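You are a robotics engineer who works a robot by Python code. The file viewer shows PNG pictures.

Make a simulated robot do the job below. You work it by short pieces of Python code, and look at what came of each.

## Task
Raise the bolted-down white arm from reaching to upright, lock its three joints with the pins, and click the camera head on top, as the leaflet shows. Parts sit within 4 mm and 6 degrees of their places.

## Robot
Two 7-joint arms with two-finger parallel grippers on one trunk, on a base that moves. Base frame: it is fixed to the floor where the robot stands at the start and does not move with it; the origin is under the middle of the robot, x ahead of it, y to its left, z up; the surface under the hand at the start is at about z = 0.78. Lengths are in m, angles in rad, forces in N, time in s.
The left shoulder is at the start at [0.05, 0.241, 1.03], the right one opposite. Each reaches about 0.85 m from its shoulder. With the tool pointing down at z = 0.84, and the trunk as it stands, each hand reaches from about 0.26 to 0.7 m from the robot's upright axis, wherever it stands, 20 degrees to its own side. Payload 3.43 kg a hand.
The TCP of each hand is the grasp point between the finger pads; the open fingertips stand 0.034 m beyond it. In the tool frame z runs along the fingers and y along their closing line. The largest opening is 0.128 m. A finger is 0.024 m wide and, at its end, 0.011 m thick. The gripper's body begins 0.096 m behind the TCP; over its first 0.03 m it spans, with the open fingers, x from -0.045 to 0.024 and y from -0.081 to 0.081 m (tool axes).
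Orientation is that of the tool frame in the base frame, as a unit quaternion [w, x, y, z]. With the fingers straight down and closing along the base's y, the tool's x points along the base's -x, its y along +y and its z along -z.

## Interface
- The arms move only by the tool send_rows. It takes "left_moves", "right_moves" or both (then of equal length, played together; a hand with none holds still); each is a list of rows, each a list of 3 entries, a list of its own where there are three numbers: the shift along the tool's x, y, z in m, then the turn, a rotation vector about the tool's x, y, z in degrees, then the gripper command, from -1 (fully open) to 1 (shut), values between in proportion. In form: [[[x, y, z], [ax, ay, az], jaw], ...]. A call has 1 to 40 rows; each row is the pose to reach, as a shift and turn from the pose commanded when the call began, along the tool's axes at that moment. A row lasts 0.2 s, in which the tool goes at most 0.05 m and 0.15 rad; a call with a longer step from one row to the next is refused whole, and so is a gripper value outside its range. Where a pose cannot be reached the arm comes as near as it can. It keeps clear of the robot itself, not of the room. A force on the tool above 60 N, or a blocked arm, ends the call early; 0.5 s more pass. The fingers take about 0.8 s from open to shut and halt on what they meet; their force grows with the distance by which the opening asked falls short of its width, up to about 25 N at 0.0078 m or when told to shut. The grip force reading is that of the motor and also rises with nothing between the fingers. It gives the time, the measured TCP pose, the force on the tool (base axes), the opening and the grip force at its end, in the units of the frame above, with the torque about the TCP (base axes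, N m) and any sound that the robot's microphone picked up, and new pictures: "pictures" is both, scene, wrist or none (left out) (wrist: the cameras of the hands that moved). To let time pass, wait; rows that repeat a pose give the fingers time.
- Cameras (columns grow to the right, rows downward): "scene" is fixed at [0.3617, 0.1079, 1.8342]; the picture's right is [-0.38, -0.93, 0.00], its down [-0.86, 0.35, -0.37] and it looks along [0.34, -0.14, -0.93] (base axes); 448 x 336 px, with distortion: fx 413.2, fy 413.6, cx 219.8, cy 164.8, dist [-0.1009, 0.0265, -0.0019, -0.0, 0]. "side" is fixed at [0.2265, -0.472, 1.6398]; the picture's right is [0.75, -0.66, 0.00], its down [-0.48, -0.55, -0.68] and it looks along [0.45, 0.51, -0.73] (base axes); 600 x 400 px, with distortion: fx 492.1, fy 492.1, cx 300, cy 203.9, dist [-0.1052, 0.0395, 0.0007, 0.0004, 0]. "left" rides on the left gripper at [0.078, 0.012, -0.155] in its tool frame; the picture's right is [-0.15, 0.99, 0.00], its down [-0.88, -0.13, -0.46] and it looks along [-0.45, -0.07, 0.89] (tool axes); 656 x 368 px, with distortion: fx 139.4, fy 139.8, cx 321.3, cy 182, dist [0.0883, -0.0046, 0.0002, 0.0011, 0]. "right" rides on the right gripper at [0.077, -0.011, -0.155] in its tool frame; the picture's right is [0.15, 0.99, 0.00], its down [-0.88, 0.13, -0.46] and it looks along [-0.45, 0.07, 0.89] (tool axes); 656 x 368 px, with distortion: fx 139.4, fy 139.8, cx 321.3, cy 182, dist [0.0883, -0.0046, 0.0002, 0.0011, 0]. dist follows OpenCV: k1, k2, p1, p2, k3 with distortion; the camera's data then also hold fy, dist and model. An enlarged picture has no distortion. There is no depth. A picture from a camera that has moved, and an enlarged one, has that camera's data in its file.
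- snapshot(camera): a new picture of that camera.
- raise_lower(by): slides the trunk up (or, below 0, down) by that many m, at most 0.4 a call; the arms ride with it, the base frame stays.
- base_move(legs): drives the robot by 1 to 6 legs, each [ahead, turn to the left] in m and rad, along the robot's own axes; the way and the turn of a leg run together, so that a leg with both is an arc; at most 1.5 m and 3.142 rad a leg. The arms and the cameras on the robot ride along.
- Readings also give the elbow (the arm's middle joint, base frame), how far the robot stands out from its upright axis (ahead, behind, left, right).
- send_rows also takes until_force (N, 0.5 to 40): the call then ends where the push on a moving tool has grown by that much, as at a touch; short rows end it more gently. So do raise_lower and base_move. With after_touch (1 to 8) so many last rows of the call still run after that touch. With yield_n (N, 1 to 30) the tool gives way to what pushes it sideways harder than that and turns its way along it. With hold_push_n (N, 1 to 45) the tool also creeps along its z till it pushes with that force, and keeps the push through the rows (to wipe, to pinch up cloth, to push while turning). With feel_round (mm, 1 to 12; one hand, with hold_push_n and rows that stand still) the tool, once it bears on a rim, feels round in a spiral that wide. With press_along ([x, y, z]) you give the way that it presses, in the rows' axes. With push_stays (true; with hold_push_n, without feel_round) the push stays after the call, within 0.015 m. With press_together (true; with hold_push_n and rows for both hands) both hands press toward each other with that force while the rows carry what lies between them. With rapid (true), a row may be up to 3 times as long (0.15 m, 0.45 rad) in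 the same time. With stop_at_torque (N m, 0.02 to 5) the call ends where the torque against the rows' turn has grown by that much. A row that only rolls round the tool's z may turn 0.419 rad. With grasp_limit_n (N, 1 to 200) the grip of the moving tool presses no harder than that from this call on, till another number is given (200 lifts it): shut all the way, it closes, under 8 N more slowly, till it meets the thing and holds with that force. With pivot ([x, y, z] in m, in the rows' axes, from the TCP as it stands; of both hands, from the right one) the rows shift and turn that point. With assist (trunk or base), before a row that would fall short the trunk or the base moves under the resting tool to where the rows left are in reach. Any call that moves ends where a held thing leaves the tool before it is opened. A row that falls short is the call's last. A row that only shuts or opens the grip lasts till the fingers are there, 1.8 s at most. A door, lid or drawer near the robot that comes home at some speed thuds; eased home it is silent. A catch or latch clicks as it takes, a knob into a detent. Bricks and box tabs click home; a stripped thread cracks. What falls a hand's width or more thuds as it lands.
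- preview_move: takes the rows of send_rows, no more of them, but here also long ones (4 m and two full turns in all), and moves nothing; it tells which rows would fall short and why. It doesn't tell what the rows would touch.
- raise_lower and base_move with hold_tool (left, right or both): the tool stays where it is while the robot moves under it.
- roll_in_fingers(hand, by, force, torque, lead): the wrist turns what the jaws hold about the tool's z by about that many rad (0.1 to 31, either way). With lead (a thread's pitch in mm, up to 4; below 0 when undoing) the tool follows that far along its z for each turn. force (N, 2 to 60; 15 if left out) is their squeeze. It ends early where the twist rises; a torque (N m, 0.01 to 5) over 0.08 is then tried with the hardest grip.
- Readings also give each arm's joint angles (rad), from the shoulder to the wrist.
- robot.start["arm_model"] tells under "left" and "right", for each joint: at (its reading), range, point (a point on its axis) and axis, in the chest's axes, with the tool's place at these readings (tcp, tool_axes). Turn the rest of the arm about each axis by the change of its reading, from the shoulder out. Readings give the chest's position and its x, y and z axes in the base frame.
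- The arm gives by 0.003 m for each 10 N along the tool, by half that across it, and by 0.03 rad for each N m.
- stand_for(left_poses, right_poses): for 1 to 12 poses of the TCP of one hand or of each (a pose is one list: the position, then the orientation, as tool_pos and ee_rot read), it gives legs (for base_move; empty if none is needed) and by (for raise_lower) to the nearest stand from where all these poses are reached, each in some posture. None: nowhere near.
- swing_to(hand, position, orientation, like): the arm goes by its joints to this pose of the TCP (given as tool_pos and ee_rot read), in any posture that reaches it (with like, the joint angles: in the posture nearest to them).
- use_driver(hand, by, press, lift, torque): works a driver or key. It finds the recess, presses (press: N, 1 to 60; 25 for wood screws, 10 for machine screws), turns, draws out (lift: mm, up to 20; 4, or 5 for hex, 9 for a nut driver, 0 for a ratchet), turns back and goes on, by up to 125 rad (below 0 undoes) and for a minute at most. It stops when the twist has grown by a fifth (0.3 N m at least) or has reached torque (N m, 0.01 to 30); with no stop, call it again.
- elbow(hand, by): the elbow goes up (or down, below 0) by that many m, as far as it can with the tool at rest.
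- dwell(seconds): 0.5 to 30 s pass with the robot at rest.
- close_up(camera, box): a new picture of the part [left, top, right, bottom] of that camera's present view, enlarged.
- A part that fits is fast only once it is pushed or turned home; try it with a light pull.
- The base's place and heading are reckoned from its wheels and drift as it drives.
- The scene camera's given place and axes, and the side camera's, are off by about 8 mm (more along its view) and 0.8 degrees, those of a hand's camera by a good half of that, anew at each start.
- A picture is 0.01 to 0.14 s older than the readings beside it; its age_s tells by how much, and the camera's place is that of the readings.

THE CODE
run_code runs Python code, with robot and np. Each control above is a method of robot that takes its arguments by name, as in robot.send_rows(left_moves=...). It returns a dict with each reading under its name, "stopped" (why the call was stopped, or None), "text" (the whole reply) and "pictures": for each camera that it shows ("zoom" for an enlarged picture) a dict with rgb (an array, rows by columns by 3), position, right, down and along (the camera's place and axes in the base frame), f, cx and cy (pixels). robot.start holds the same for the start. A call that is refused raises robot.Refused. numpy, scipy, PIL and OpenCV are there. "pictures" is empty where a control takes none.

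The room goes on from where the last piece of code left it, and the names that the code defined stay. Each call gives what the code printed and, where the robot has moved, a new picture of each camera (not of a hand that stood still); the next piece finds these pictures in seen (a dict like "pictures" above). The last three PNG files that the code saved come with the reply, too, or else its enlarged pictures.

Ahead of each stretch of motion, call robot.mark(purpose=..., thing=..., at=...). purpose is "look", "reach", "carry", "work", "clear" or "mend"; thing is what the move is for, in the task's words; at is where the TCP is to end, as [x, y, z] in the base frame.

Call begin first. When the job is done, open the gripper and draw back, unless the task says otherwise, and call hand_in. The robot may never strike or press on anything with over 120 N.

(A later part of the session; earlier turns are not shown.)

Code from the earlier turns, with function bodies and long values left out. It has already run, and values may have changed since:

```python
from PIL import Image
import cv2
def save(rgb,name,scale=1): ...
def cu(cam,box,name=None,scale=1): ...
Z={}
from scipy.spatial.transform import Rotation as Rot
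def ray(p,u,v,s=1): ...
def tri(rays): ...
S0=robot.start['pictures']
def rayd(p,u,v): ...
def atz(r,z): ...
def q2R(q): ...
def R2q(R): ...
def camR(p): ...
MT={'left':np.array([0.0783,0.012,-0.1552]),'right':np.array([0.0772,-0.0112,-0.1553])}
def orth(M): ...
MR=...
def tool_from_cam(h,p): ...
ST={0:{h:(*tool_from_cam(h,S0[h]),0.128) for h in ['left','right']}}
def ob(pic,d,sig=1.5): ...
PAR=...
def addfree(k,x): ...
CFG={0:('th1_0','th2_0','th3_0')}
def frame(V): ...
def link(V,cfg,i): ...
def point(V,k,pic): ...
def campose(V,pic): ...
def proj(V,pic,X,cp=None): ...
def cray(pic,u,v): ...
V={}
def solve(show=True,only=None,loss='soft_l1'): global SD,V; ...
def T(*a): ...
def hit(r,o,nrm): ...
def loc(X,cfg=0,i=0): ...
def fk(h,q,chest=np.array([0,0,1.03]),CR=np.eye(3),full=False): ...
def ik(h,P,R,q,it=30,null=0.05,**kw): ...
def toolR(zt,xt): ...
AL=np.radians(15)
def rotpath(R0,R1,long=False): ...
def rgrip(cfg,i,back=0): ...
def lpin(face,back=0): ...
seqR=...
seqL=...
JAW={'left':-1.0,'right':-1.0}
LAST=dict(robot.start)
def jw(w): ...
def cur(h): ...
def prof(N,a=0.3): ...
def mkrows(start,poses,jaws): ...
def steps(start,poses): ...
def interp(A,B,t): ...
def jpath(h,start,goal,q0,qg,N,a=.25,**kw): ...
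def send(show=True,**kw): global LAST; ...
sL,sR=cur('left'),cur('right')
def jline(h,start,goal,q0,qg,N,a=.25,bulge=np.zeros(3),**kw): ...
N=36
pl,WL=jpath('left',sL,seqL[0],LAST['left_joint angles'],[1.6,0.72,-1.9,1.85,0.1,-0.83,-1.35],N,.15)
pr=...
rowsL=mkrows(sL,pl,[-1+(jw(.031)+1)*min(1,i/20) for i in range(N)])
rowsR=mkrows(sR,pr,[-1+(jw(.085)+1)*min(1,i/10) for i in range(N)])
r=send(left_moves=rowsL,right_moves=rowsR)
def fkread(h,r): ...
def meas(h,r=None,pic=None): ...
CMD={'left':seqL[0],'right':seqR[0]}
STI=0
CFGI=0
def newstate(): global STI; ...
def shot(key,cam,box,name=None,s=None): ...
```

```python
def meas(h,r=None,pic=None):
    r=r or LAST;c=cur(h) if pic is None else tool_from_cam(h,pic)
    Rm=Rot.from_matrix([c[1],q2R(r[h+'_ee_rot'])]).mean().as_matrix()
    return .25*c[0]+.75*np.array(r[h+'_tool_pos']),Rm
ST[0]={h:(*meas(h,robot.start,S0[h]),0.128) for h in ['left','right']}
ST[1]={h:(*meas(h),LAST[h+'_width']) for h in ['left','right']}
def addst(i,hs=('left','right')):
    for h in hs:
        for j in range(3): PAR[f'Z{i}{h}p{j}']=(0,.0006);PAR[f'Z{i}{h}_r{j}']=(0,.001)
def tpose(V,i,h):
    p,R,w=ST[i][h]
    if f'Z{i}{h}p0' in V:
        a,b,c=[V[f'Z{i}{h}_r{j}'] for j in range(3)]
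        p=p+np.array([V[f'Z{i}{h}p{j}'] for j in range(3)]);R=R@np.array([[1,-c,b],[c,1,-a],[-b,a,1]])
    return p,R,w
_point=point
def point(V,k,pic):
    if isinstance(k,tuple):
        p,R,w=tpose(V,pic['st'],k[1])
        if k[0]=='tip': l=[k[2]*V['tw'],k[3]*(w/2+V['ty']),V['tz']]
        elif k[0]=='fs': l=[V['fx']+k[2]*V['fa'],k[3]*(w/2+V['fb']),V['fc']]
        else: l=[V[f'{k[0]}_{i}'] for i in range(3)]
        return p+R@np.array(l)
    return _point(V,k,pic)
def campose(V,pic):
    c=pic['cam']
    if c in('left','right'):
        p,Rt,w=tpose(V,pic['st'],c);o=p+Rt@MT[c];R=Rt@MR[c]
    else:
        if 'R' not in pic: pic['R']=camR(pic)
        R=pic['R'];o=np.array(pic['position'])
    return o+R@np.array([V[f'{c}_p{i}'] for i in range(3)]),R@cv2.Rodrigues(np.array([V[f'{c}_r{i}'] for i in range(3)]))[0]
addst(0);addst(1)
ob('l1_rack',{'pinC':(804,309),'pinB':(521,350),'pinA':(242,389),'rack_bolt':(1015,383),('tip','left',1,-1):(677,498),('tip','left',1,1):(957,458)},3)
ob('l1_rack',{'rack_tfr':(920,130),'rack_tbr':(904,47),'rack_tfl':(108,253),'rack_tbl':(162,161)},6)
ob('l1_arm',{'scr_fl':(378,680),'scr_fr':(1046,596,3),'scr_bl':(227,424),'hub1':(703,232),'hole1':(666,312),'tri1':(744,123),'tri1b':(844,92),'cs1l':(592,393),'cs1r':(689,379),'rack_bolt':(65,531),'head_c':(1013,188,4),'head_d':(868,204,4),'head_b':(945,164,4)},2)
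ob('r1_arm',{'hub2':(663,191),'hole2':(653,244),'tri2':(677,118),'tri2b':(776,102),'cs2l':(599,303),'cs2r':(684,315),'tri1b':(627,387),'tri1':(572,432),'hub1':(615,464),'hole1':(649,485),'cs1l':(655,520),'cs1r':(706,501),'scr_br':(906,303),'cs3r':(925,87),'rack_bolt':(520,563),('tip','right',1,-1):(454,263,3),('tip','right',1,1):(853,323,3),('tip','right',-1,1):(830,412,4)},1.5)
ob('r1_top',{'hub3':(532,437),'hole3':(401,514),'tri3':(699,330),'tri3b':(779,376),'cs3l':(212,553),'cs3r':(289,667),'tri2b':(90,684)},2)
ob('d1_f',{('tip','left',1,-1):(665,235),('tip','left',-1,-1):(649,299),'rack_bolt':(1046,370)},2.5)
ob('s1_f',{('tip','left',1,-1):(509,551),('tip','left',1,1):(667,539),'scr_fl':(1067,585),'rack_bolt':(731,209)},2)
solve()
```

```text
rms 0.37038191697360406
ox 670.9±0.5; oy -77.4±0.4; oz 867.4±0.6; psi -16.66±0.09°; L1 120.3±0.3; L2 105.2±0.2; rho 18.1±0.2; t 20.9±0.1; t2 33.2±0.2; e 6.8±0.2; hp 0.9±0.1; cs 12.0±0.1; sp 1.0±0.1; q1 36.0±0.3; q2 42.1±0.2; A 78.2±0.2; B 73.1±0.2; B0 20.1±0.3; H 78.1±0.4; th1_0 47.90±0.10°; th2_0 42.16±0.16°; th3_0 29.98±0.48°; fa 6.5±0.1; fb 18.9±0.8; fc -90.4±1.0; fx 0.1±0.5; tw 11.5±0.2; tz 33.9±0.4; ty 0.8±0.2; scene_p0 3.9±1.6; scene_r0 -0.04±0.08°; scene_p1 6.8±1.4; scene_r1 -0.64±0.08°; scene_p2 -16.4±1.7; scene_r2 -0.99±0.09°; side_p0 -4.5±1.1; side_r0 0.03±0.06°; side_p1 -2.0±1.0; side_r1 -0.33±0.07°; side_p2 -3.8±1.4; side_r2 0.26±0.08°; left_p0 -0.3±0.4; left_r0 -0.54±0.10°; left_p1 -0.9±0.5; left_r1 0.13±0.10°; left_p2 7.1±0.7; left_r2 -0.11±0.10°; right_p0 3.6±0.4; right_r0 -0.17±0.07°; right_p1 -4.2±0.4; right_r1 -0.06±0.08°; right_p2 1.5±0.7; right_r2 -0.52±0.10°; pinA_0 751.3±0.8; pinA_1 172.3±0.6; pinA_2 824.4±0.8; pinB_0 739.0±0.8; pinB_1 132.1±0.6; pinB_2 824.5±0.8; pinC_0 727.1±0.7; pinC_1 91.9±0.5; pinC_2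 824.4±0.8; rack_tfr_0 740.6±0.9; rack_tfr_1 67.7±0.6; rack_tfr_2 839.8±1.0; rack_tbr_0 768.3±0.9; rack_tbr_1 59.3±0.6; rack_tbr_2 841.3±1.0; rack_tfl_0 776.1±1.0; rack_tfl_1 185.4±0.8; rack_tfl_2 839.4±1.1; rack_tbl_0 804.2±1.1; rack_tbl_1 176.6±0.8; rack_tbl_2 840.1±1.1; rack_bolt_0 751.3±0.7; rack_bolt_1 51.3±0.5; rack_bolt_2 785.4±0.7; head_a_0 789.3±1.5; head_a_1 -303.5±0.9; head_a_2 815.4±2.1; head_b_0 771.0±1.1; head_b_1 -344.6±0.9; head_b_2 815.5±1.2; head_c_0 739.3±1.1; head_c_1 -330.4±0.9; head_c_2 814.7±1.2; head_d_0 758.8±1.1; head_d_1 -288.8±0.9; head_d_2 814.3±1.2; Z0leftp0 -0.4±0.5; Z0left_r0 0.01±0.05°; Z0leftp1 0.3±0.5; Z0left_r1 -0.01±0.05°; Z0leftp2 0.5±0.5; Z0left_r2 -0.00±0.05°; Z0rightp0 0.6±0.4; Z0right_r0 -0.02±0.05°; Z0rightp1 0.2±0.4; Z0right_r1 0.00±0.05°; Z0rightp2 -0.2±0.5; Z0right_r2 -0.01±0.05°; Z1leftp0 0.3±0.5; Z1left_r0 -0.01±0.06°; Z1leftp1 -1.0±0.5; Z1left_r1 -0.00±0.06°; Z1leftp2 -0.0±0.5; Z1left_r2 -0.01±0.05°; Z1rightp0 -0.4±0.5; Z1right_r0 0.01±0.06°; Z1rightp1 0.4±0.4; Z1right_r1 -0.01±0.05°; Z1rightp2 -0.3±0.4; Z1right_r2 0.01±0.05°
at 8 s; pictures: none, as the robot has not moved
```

```python
def setcmd(h,i=None):
    p,R,w=tpose(V,STI if i is None else i,h);CMD[h]=(p,orth(R))
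for h in CMD: setcmd(h)
def line(A,B,N,a=.35): return [interp(A,B,t) for t in prof(N,a)]
def run(L=None,R=None,jl=None,jr=None,brief=True,**kw):
    a={}
    n=max(len(L or []),len(R or []))
    for h,ps,j in(('left',L,jl),('right',R,jr)):
        if ps:
            j=JAW[h] if j is None else j
            if not np.isscalar(j): j=list(j)+[j[-1]]*(n-len(j))
            ps=list(ps)+[ps[-1]]*(n-len(ps));a[h+'_moves']=mkrows(CMD[h],ps,j)
    r=send(show=not brief,**a,**kw)
    for h,ps in(('left',L),('right',R)):
        if ps: CMD[h]=ps[-1]
    if brief:
        skip=('left_','right_','left joints','right joints','trunk','robot x','stands','chest')
        print(' | '.join(l for l in r['text'].split('\n') if not l.startswith(skip) or 'mean' in l),'| stopped:',r['stopped'])
        for h,ps in(('left',L),('right',R)):
            if ps:
                O,r_,n_,z_=frame(V);B=np.stack([r_,n_,z_])
                print(f"  {h} err(r,n,z)",(B@(np.array(r[h+'_tool_pos'])-CMD[h][0])*1000).round(1),'rot',np.degrees(rotpath(CMD[h][1],q2R(r[h+'_ee_rot']))).round(2),'F',(B@r[h+'_force']).round(1),'T',(B@r[h+'_torque']).round(2),'w',r[h+'_width'],'grip',r[h+'_finger_force'],'q',np.round(r[h+'_joint angles'],2),'elb',np.round(r[h+'_elbow'],2))
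    return r
def at(P): return [float(round(x,4)) for x in P]
O,r_,n_,z_=frame(V);t1,t2,t3=V['th1_0'],V['th2_0'],V['th3_0']
F={k:point(V,'pin'+k,None)+n_*0.02 for k in 'ABC'}
gR=rgrip((t1,t2,t3),1);gL=lpin(F['C'])
robot.mark(purpose='reach',thing='white arm (lowest link) and first pin',at=at(gR[0]))
L=line(CMD['left'],gL,8)+[gL];R=line(CMD['right'],gR,8)+[gR]
r=run(L,R,[jw(.031)]*8+[1],[jw(w) for w in (.085,.085,.085,.085,.08,.075,.07,.065,.044)])
shot('l2','left',[250,122,390,200],'a.png');shot('r2','right',[250,90,400,230],'b.png');shot('d2','side',[310,215,430,295],'c.png');
```

```text
t: 10.6 | stopped: None
  left err(r,n,z) [ 0.8 -0.6 -0. ] rot [-0.05  0.27  0.15] F [ 0.8 -0.9  0. ] T [-0.03  0.    0.  ] w 0.0165 grip 25.2 q [ 1.63  0.49 -2.1   1.53 -0.13 -0.7  -1.09] elb [0.33 0.37 1.04]
  right err(r,n,z) [-0.4 -0.   0.8] rot [ 0.26 -0.26  0.21] F [-0.   0.1 -0.2] T [0.08 0.22 0.  ] w 0.0505 grip 20.6 q [ 1.39  0.7  -1.45  1.9   0.2  -1.18 -0.86] elb [ 0.3  -0.43  0.99]
at 11 s; pictures: scene, right, left, side, a.png, b.png, c.png
```

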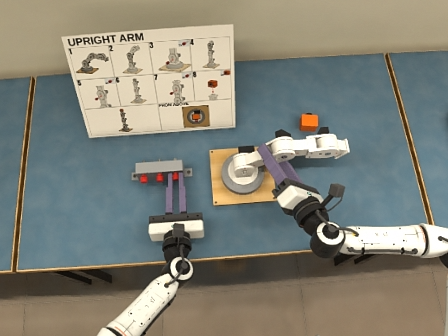

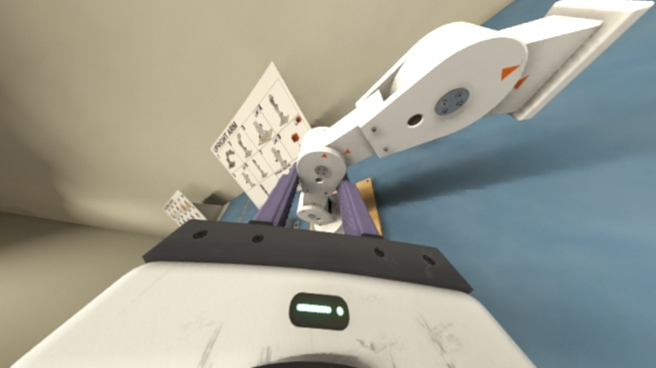

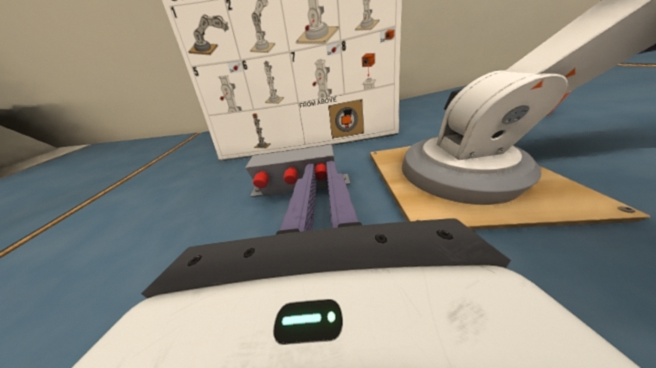

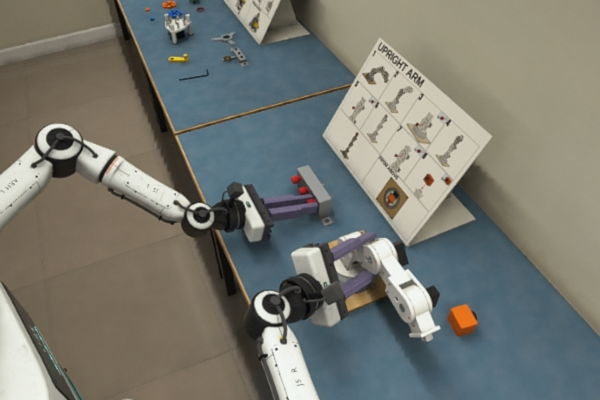

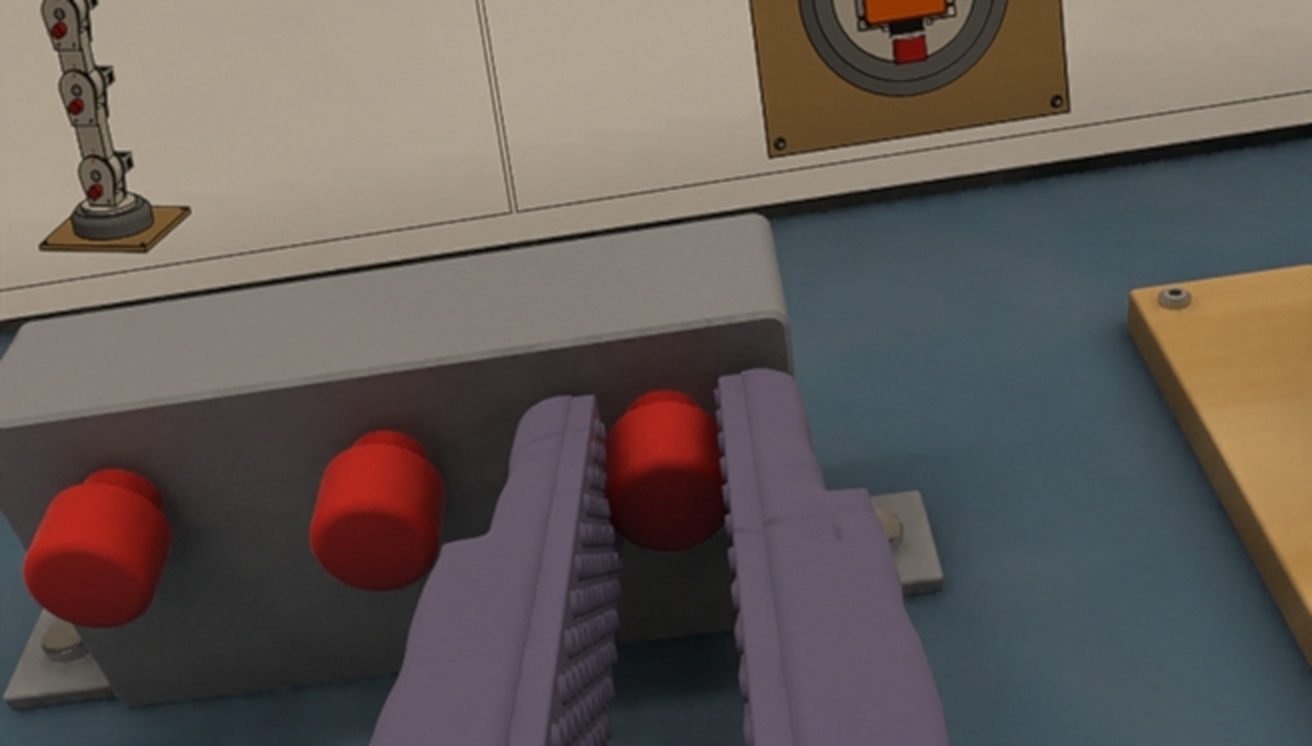

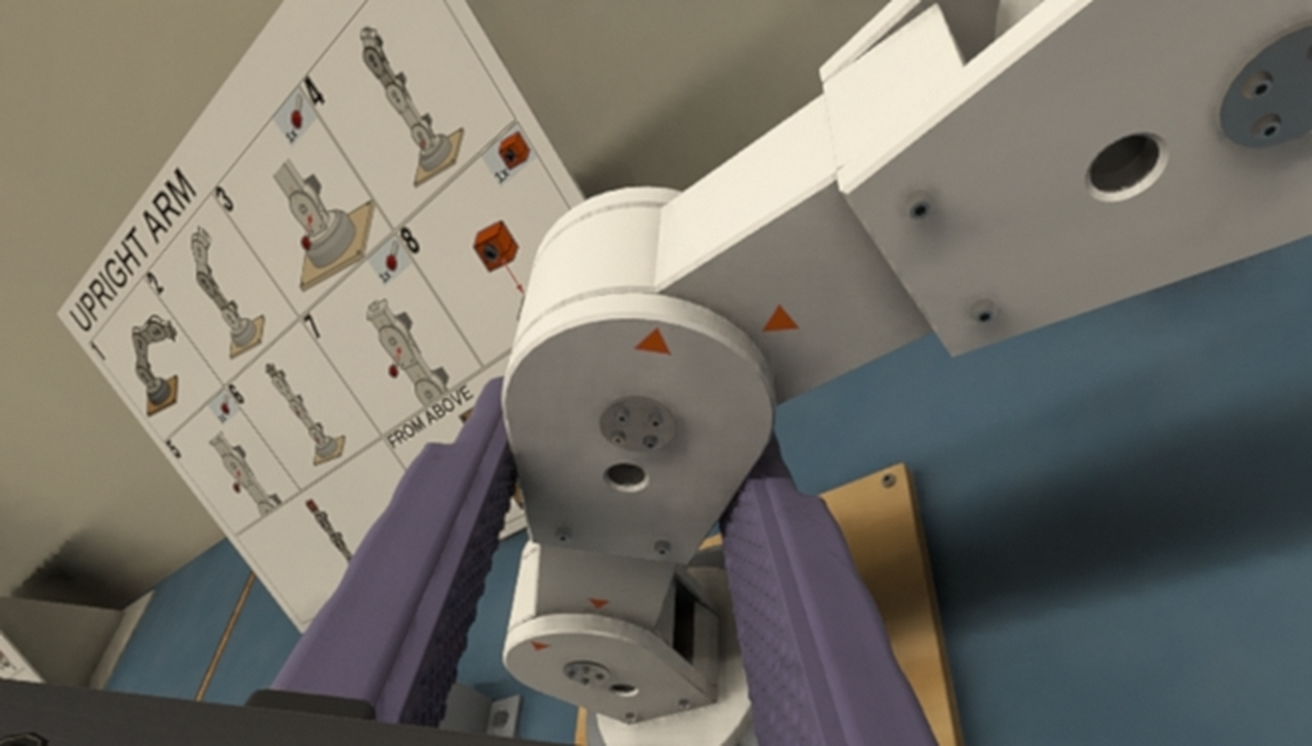

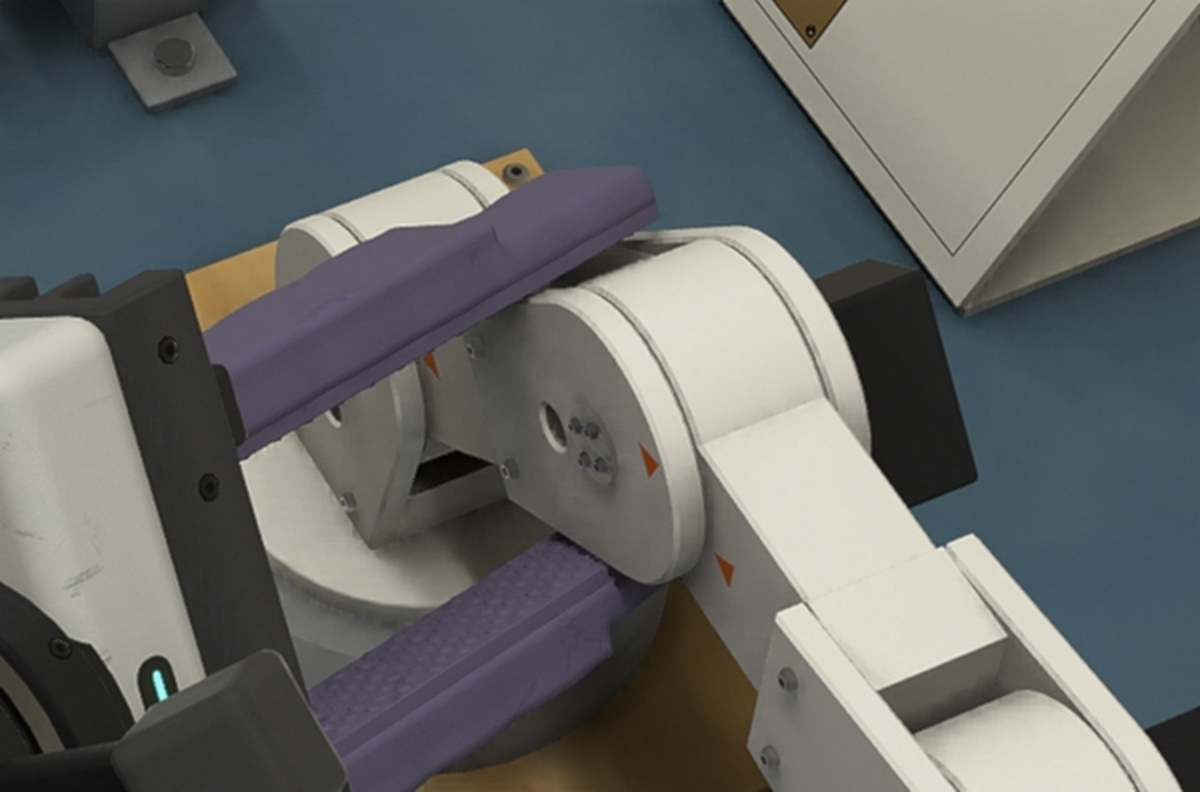

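```python
newstate();addst(STI)
for k in ('l2','r2','d2'): Z[k]['st']=STI
ob('l2',{'pinB':(376,541),'pinA':(93,582),'scr_bl':(1175,296),('tip','left',1,-1):(594,395),('tip','left',1,1):(719,377)},3)
N=16
R=[rgrip((t1*(1-t),t2,t3),1) for t in prof(N,.25)]
L=line(CMD['left'],lpin(F['C'],.07),N,.25)
print(robot.preview_move(left_moves=mkrows(CMD['left'],L,1),right_moves=mkrows(CMD['right'],R,JAW['right']))['text'])
robot.mark(purpose='work',thing='white arm: raise the lowest joint upright',at=at(R[-1][0]))
r=run(L,R,until_force=35)
```

```text
every row is in reach
t: 14.5 | stopped: None
  left err(r,n,z) [1.9 0.4 0.1] rot [-0.02  0.34  0.32] F [0.3 0.1 0.7] T [ 0.    0.   -0.01] w 0.0165 grip 25.4 q [ 1.65  0.64 -2.14  1.83 -0.19 -0.86 -1.1 ] elb [0.31 0.42 1.04]
  right err(r,n,z) [ 5.8  0.9 -2.2] rot [-0.6  -0.1  -0.41] F [10.9 -2.  -1.6] T [ 0.06 -0.12  0.12] w 0.0503 grip 19.4 q [ 1.69  0.24 -1.65  1.5   0.56 -1.54 -1.55] elb [ 0.35 -0.3   1.07]
at 14 s; pictures: scene, right, left, side
```

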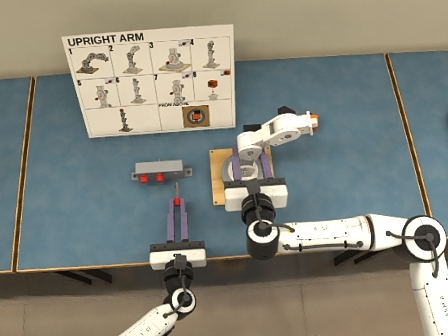

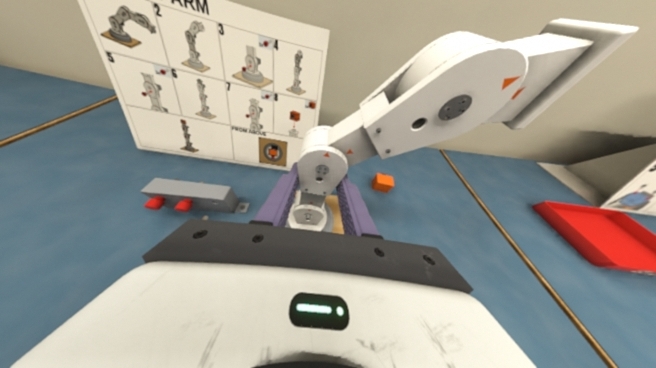

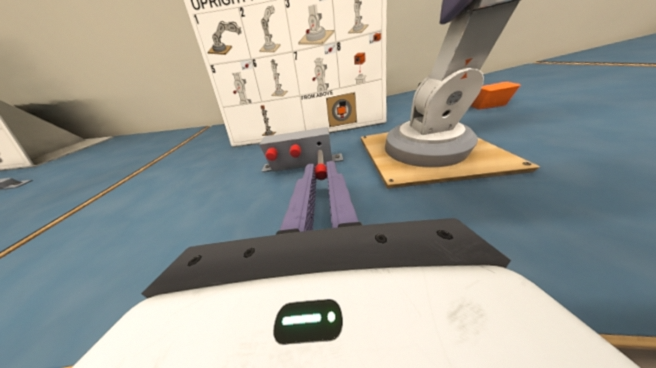

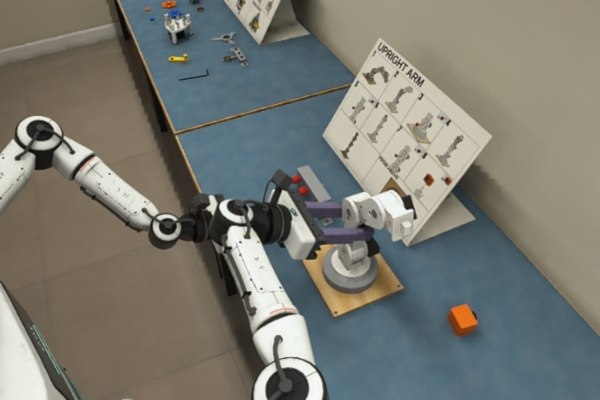

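```python
def newcfg(a,b,c):
    global CFGI
    CFGI=max(CFG)+1;out=[]
    for j,x in enumerate((a,b,c)):
        if x is None: out.append(CFG[CFGI-1][j])
        else:
            k=f'th{j+1}_{CFGI}';PAR[k]=(np.radians(x),.1);V[k]=np.radians(x);out.append(k)
    CFG[CFGI]=tuple(out)
newstate();addst(STI);newcfg(3,None,None)
shot('l3_arm','left',[360,0,545,190],'a.png');shot('d3','side',[295,185,440,320],'b.png');shot('l3_pin','left',[268,128,378,190],'c.png');
```

```text
at 14 s; pictures: a.png, b.png, c.png
```

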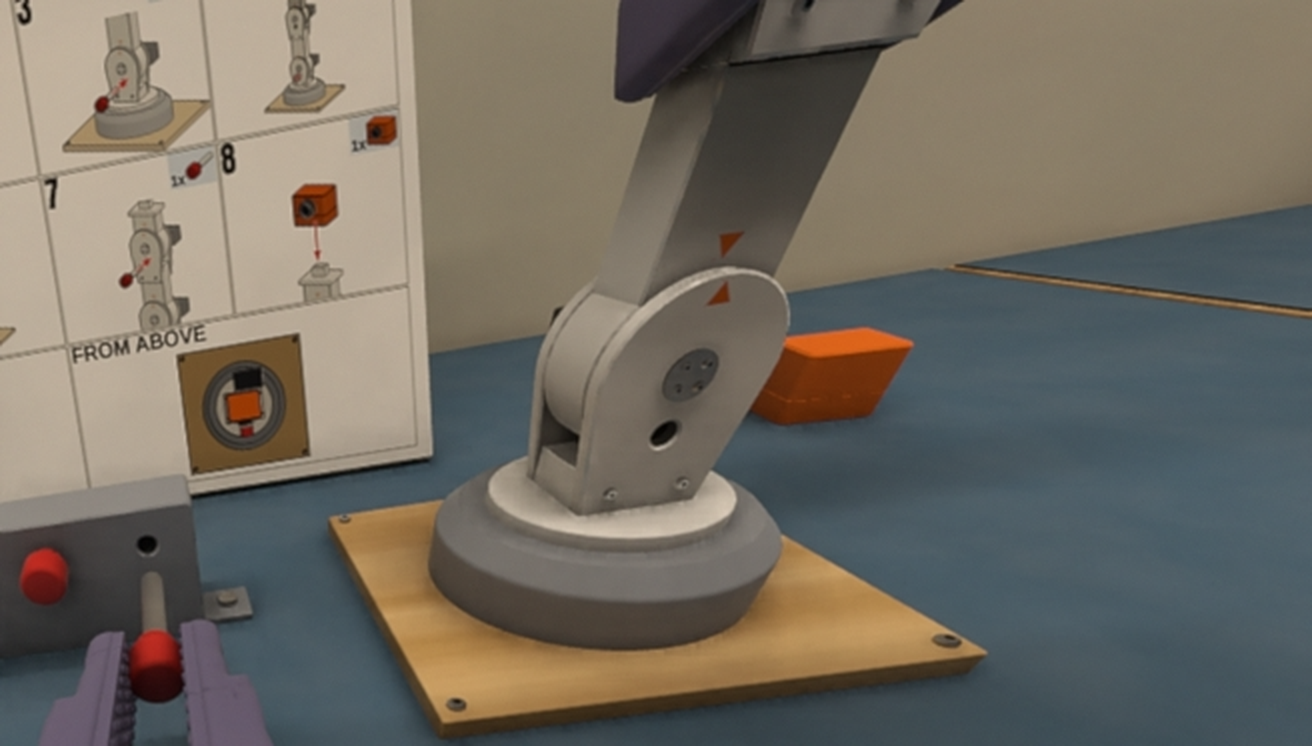

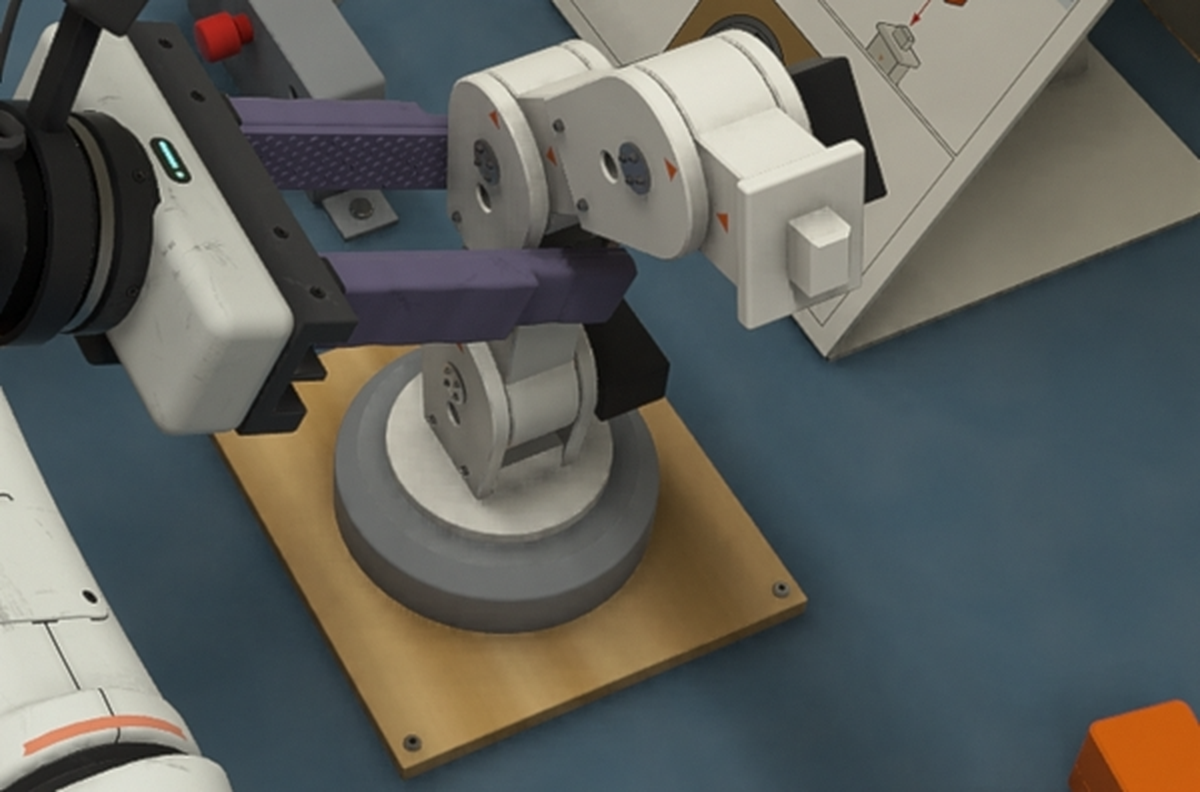

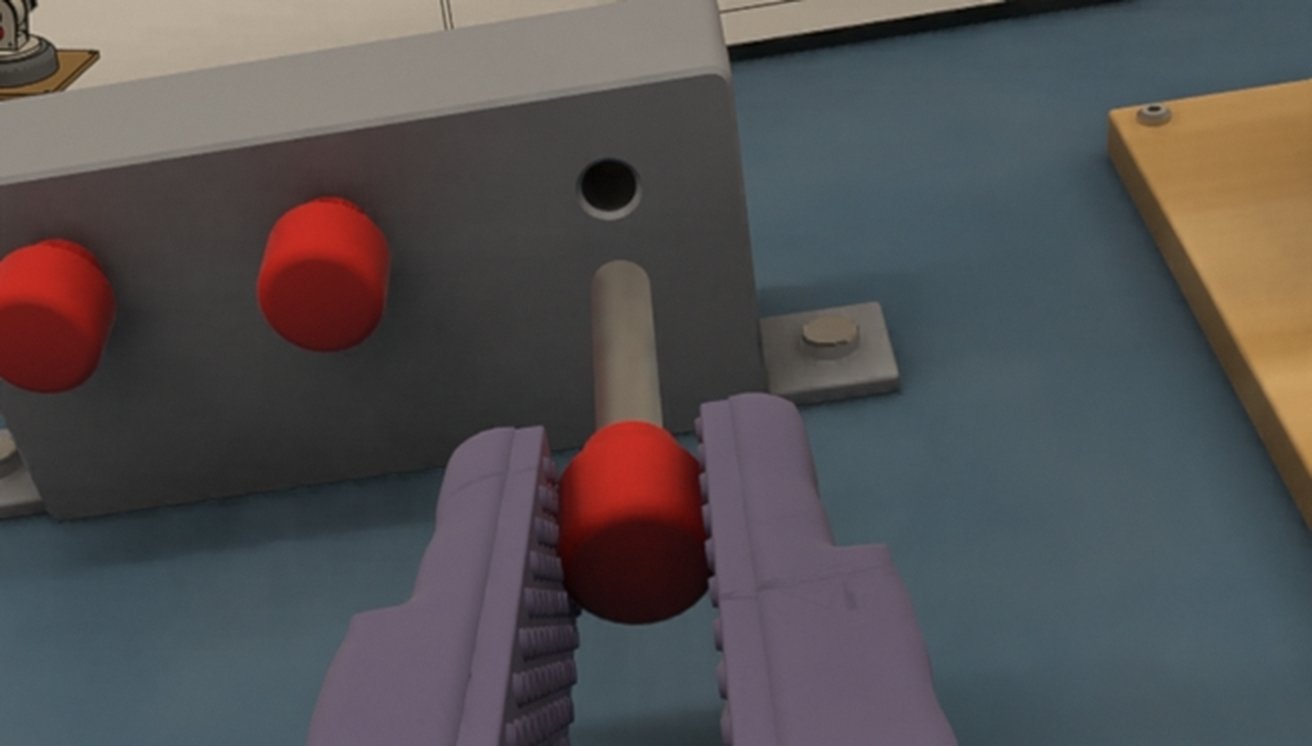

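```python
def findtri(pic,k,rad=22):
    if isinstance(pic,str): pic=Z[pic]
    s=pic['s'];uv=(proj(V,pic,point(V,k,pic))+.5)/s-.5;im=np.asarray(pic['rgb']).astype(float)
    sc=(im[...,0]-im[...,1])/(im[...,0]+10)
    m=(sc>.22).astype(np.uint8);n,lab,st,ce=cv2.connectedComponentsWithStats(m);best=None
    for i in range(1,n):
        d=np.linalg.norm(ce[i]-uv)
        if 6<st[i,4]<1200 and d<rad and (best is None or d<best[0]): best=(d,i)
    if best is None: return None
    mm=cv2.dilate((lab==best[1]).astype(np.uint8),np.ones((3,3)))>0;w=np.clip(im[...,0]-im[...,1]-8,0,None)*mm
    yy,xx=np.mgrid[:w.shape[0],:w.shape[1]];return tuple((np.array([(w*xx).sum(),(w*yy).sum()])/w.sum()+.5)*s-.5)
def planept(pic,uv,depth=0):
    O,r_,n_,z_=frame(V);return loc(hit(cray(pic,*uv),O+n_*depth,n_))
def angles(pic,rad=14):
    pts={}
    for k in ['tri1','tri1b','tri2','tri2b','tri3','tri3b']:
        uv=findtri(pic,k,rad)
        if uv is not None: pts[k]=planept(pic,uv,V['e'] if k.endswith('b') else 0)[[0,2]];print('  ',k,np.round(uv,1),pts[k].round(2))
    return pts
for p in ['d_base','d3','l3_arm']: print(p);angles(p)
ob('d3',{'hub2':(487,162),'hole2':(484,198),'hub3':(635,168),'hole3':(609,166),'cs3l':(558,126),'cs3r':(582,205),'cs2l':(456,216),'scr_br':(781,588),'scr_fr':(412,742),'hole1':(453,413)})
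ob('d3',{k:findtri('d3',k) for k in ['tri2','tri2b','tri3','tri3b']},1)
ob('l3_arm',{'scr_fl':(456,704),'scr_fr':(947,639),'scr_bl':(345,518),'hub1':(691,375),'hole1':(665,434),'cs1l':(610,494),'cs1r':(683,483),'rack_bolt':(227,596),'tri1':findtri('l3_arm','tri1'),'tri1b':findtri('l3_arm','tri1b')})
solve(only=('o','psi','th','L','Z3'))
```

```text
d_base
   tri1 [429.  172.6] [-0.45 20.92]
   tri1b [501.5 232.7] [24.52 22.47]
   tri2 [675.  311.1] [104.85  94.25]
   tri2b [736.3 396.6] [122.42  80.76]
   tri3 [944.4 754.5] [215.2   80.13]
d3
   tri2 [494.  117.4] [  7.37 140.59]
   tri2b [550.9 155.4] [ 30.03 143.16]
   tri3 [670.4 169. ] [ 96.28 208.09]
   tri3b [723.4 219.9] [113.44 202.17]
l3_arm
   tri1 [720.5 295.3] [ 1.7  21.14]
   tri1b [728.3 241.5] [ 3.14 33.06]
rms 0.37950782890517604
ox 670.5±0.5; oy -77.6±0.3; oz 867.6±0.5; psi -16.66±0.09°; L1 120.2±0.2; L2 105.1±0.2; th1_0 47.90±0.09°; th2_0 42.23±0.13°; th3_0 29.84±0.40°; Z3leftp0 0.5±0.4; Z3left_r0 0.02±0.05°; Z3leftp1 0.1±0.4; Z3left_r1 -0.01±0.06°; Z3leftp2 -0.1±0.4; Z3left_r2 -0.01±0.05°; Z3rightp0 -0.0±0.6; Z3right_r0 0.00±0.06°; Z3rightp1 0.0±0.6; Z3right_r1 0.00±0.06°; Z3rightp2 0.0±0.6; Z3right_r2 0.00±0.06°; th1_1 3.19±0.11°
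at 14 s; pictures: none, as the robot has not moved
```

```python
def rotabout(pose,c,ang):
    # ang>0 leans to the right (+r), as the joint angles do
    O,r_,n_,z_=frame(V);Q=Rot.from_rotvec(np.cross(z_,r_)*ang).as_matrix();return c+Q@(pose[0]-c),Q@pose[1]
O,r_,n_,z_=frame(V)
R=[rotabout(CMD['right'],O,np.radians(-3.15)*t) for t in prof(4,.4)]
robot.mark(purpose='work',thing='white arm: raise the lowest joint upright',at=at(R[-1][0]))
r=run(None,R,until_force=20)
newstate();newcfg(0,None,None)
shot('d4','side',[295,185,440,320],'b.png');p=angles('d4');print(np.degrees(np.arctan2(*p['tri2'])),np.degrees(np.arctan2(*p['tri3'])-np.arctan2(96.28,208.09))+3.19)
```

```text
t: 15.5 | stopped: None
  right err(r,n,z) [ 6.5  1.3 -1.9] rot [-0.64 -0.07  0.07] F [11.  -2.8 -1.5] T [ 0.03 -0.11  0.1 ] w 0.0503 grip 19.3 q [ 1.7   0.21 -1.66  1.47  0.57 -1.56 -1.59] elb [ 0.35 -0.29  1.07]
   tri1 [458.6 342.7] [-0.66 20.97]
   tri2 [483.2 101.8] [  0.55 140.83]
   tri2b [539.7 136.8] [ 23.06 144.41]
   tri3 [652.5 132. ] [ 86.05 212.55]
   tri3b [705.9 180.9] [103.35 207.37]
0.22278042981321688 0.40167321605834383
at 15 s; pictures: scene, right, side, b.png
```

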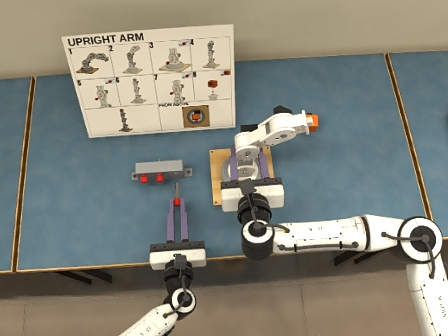

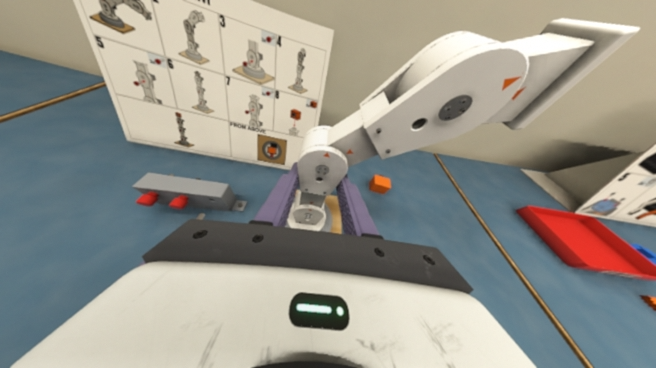

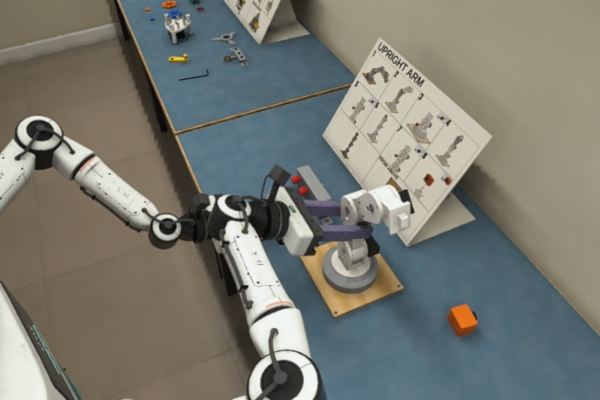

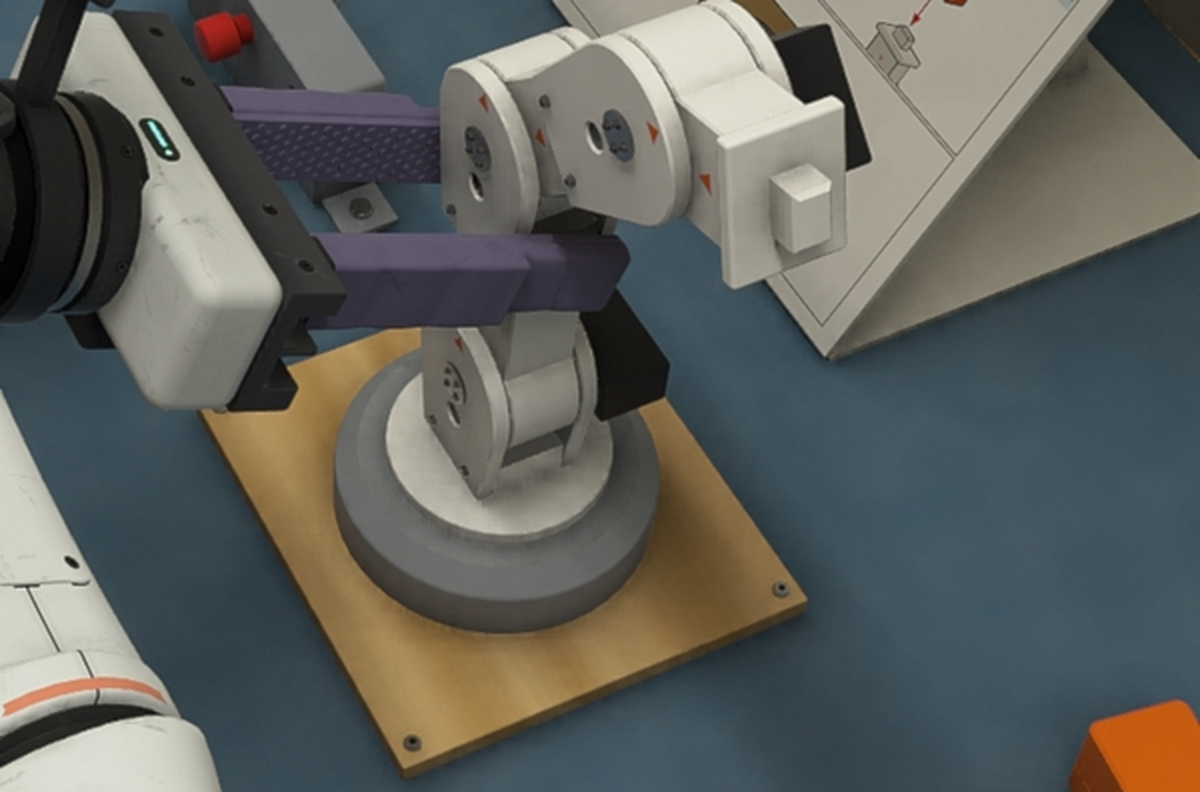

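```python
g=rgrip((0,t2,t3),1)
robot.mark(purpose='clear',thing='white arm (lowest link)',at=at(g[0]))
R=line(CMD['right'],g,3)
r=run(None,R,None,[jw(.052),jw(.06),jw(.068)])
newstate()
shot('d5','side',[295,185,440,320],'b.png');p=angles('d5');print(np.degrees(np.arctan2(*p['tri2'])),np.degrees(np.arctan2(*p['tri3'])-np.arctan2(96.28,208.09))+3.19)
```

```text
t: 16.6 | stopped: None
  right err(r,n,z) [-0.7 -1.1 -0.5] rot [-0.25  0.24 -0.02] F [0.9 0.2 0.1] T [-0.01 -0.01  0.04] w 0.0683 grip 0.1 q [ 1.69  0.24 -1.64  1.51  0.55 -1.54 -1.55] elb [ 0.35 -0.3   1.07]
   tri2 [481.9 100. ] [ -0.29 140.82]
   tri2b [538.4 134.6] [ 22.22 144.51]
   tri3 [650.5 127.7] [ 84.89 213.07]
   tri3b [704.  176.8] [102.27 207.92]
-0.11875172028830427 0.08459089029726297
at 17 s; pictures: scene, right, side, b.png
```

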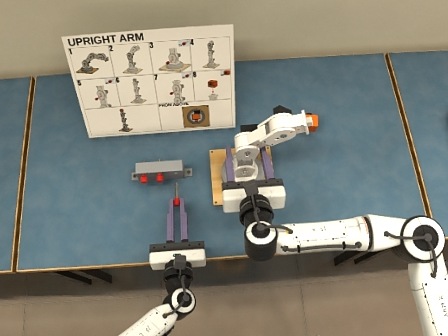

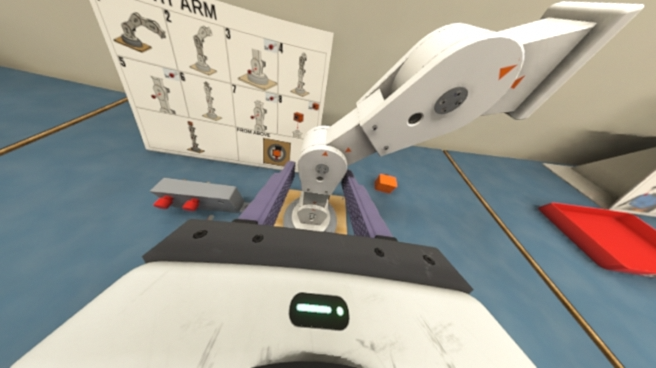

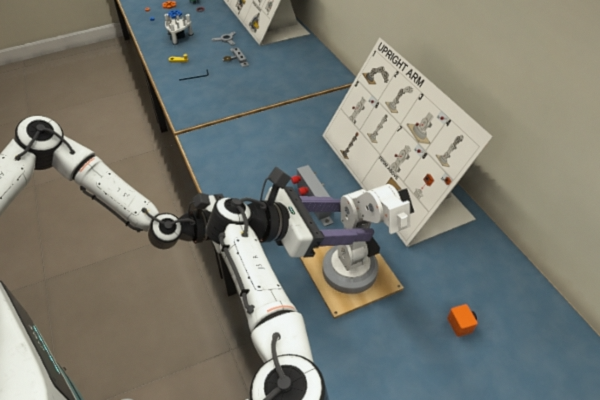

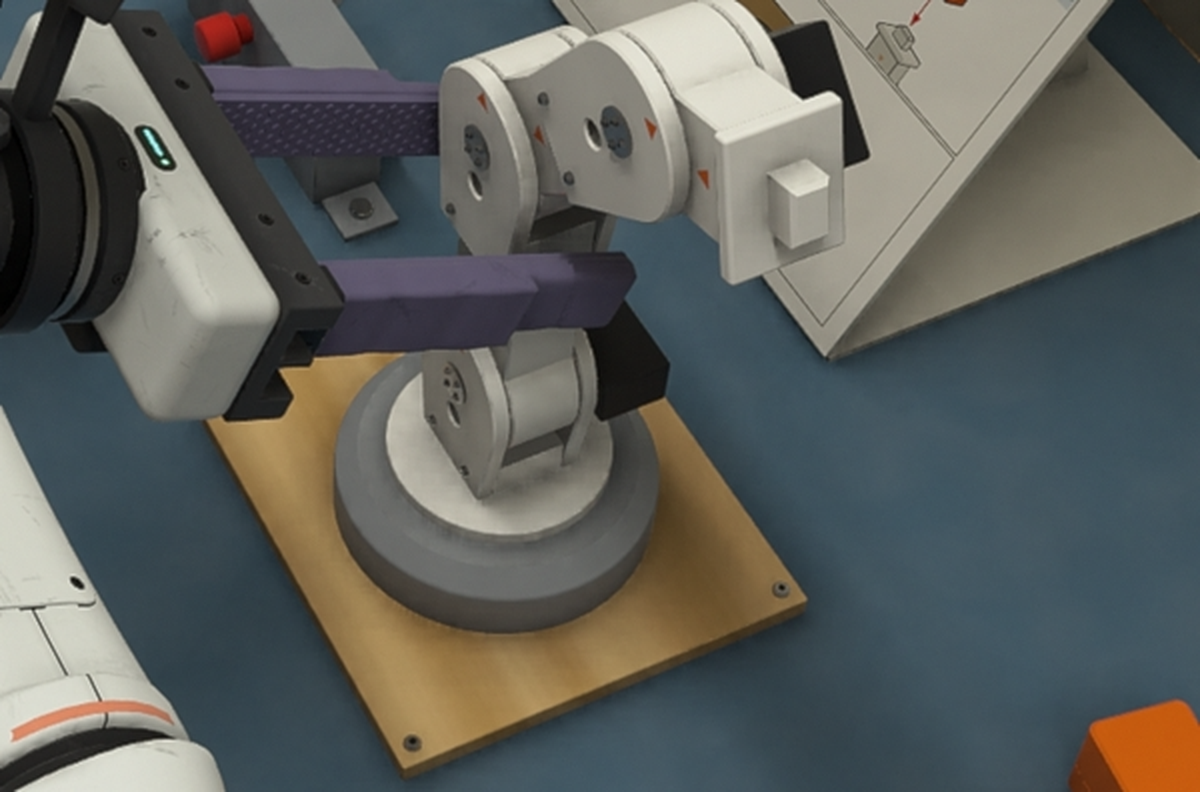

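```python
from math import comb
def bez(Ps,t): n=len(Ps)-1;return sum(comb(n,i)*t**i*(1-t)**(n-i)*np.array(P) for i,P in enumerate(Ps))
def sstep(t,a=0,b=1): x=np.clip((t-a)/(b-a),0,1);return x*x*(3-2*x)
def curve(A,B,ctrl,N,ra=0,rb=1,a=.3):
    Ps=[A[0]]+list(ctrl)+[B[0]]
    return [(bez(Ps,t),interp(A,B,sstep(t,ra,rb) if (ra,rb)!=(0,1) else t)[1]) for t in prof(N,a)]
O,r_,n_,z_=frame(V);t2,t3=V['th2_0'],V['th3_0']
H=[O+z_*(h-V['rho']) for h in (0,V['L1'],V['L1']+V['L2'])]
wR=rgrip((0,t2,t3),2,.075);wR=(wR[0]+r_*.02+z_*.02,wR[1])
A=CMD['right'];R=curve(A,wR,[A[0]-A[1][:,2]*.11,wR[0]-n_*.01-r_*.03-z_*.03],14,.25,1)
A=CMD['left'];B=lpin(H[0],.052);L=[A]*6+curve(A,B,[A[0]-n_*.03+z_*.03+r_*.03,B[0]-n_*.03+z_*.003-r_*.01],13)
for i in range(len(L)):
    p=R[min(i,len(R)-1)];l=L[i];print(loc(p[0]+p[1][:,2]*.034).round(0),loc(l[0]+l[1][:,2]*.027+n_*.0555).round(0))
Rf=R+[R[-1]]*(len(L)-len(R))
print(robot.preview_move(left_moves=mkrows(CMD['left'],L+[lpin(H[0])],1),right_moves=mkrows(CMD['right'],Rf+[wR],jw(.085)))['text'])
shot('s5_pin','scene',[140,165,215,221],'a.png');shot('l5_pin','left',[268,128,378,190]);
from PIL import ImageDraw
def overlay(key,pts,name,circ=[]):
    p=Z[key];s=p['s'];im=Image.fromarray(np.asarray(p['rgb']).astype(np.uint8));im=im.resize((int(im.width*s),int(im.height*s)),Image.LANCZOS);d=ImageDraw.Draw(im)
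    for X in pts:
        u,v=proj(V,p,X);d.line([u-5,v,u+5,v],fill=(0,255,0));d.line([u,v-5,u,v+5],fill=(0,255,0))
    O,r_,n_,z_=frame(V)
    for X,rad in circ:
        for a in np.linspace(0,2*np.pi,36,endpoint=False):
            u,v=proj(V,p,X+rad*(r_*np.cos(a)+z_*np.sin(a)));d.ellipse([u-.8,v-.8,u+.8,v+.8],fill=(0,255,255))
    im.save(name)
def pinmodel(pose):
    P,R=pose[:2];ax=R@np.array([np.sin(AL),0,np.cos(AL)]);c=P+R[:,2]*.027
    return [c+ax*.0555],[(c-ax*.007,.008),(c+ax*.007,.009),(c+ax*.013,.006),(c+ax*.0515,.004)]
pm=pinmodel(ST[STI]['left']);overlay('s5_pin',pm[0],'a.png',pm[1]);overlay('l5_pin',pm[0],'b.png',pm[1])
```

```text
[ 0. 26. 82.] [-179.   -2.  -43.]
[ 1. 13. 89.] [-179.   -2.  -43.]
[  4.  -4. 100.] [-179.   -2.  -43.]
[  9. -20. 112.] [-179.   -2.  -43.]
[ 16. -32. 125.] [-179.   -2.  -43.]
[ 24. -40. 138.] [-179.   -2.  -43.]
[ 33. -44. 151.] [-177.   -4.  -41.]
[ 43. -46. 163.] [-170.   -8.  -37.]
[ 53. -46. 175.] [-157.  -14.  -31.]
[ 62. -44. 187.] [-138.  -20.  -26.]
[ 72. -42. 198.] [-116.  -25.  -22.]
[ 79. -39. 205.] [-93. -27. -19.]
[ 83. -38. 210.] [-70. -29. -17.]
[ 85. -37. 212.] [-48. -28. -17.]
[ 85. -37. 212.] [-28. -25. -16.]
[ 85. -37. 212.] [-13. -21. -17.]
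[ 85. -37. 212.] [ -4. -16. -17.]
[ 85. -37. 212.] [ -1. -11. -18.]
[ 85. -37. 212.] [ -0.  -9. -18.]
every row is in reach
at 17 s; pictures: scene, side, a.png, b.png
```

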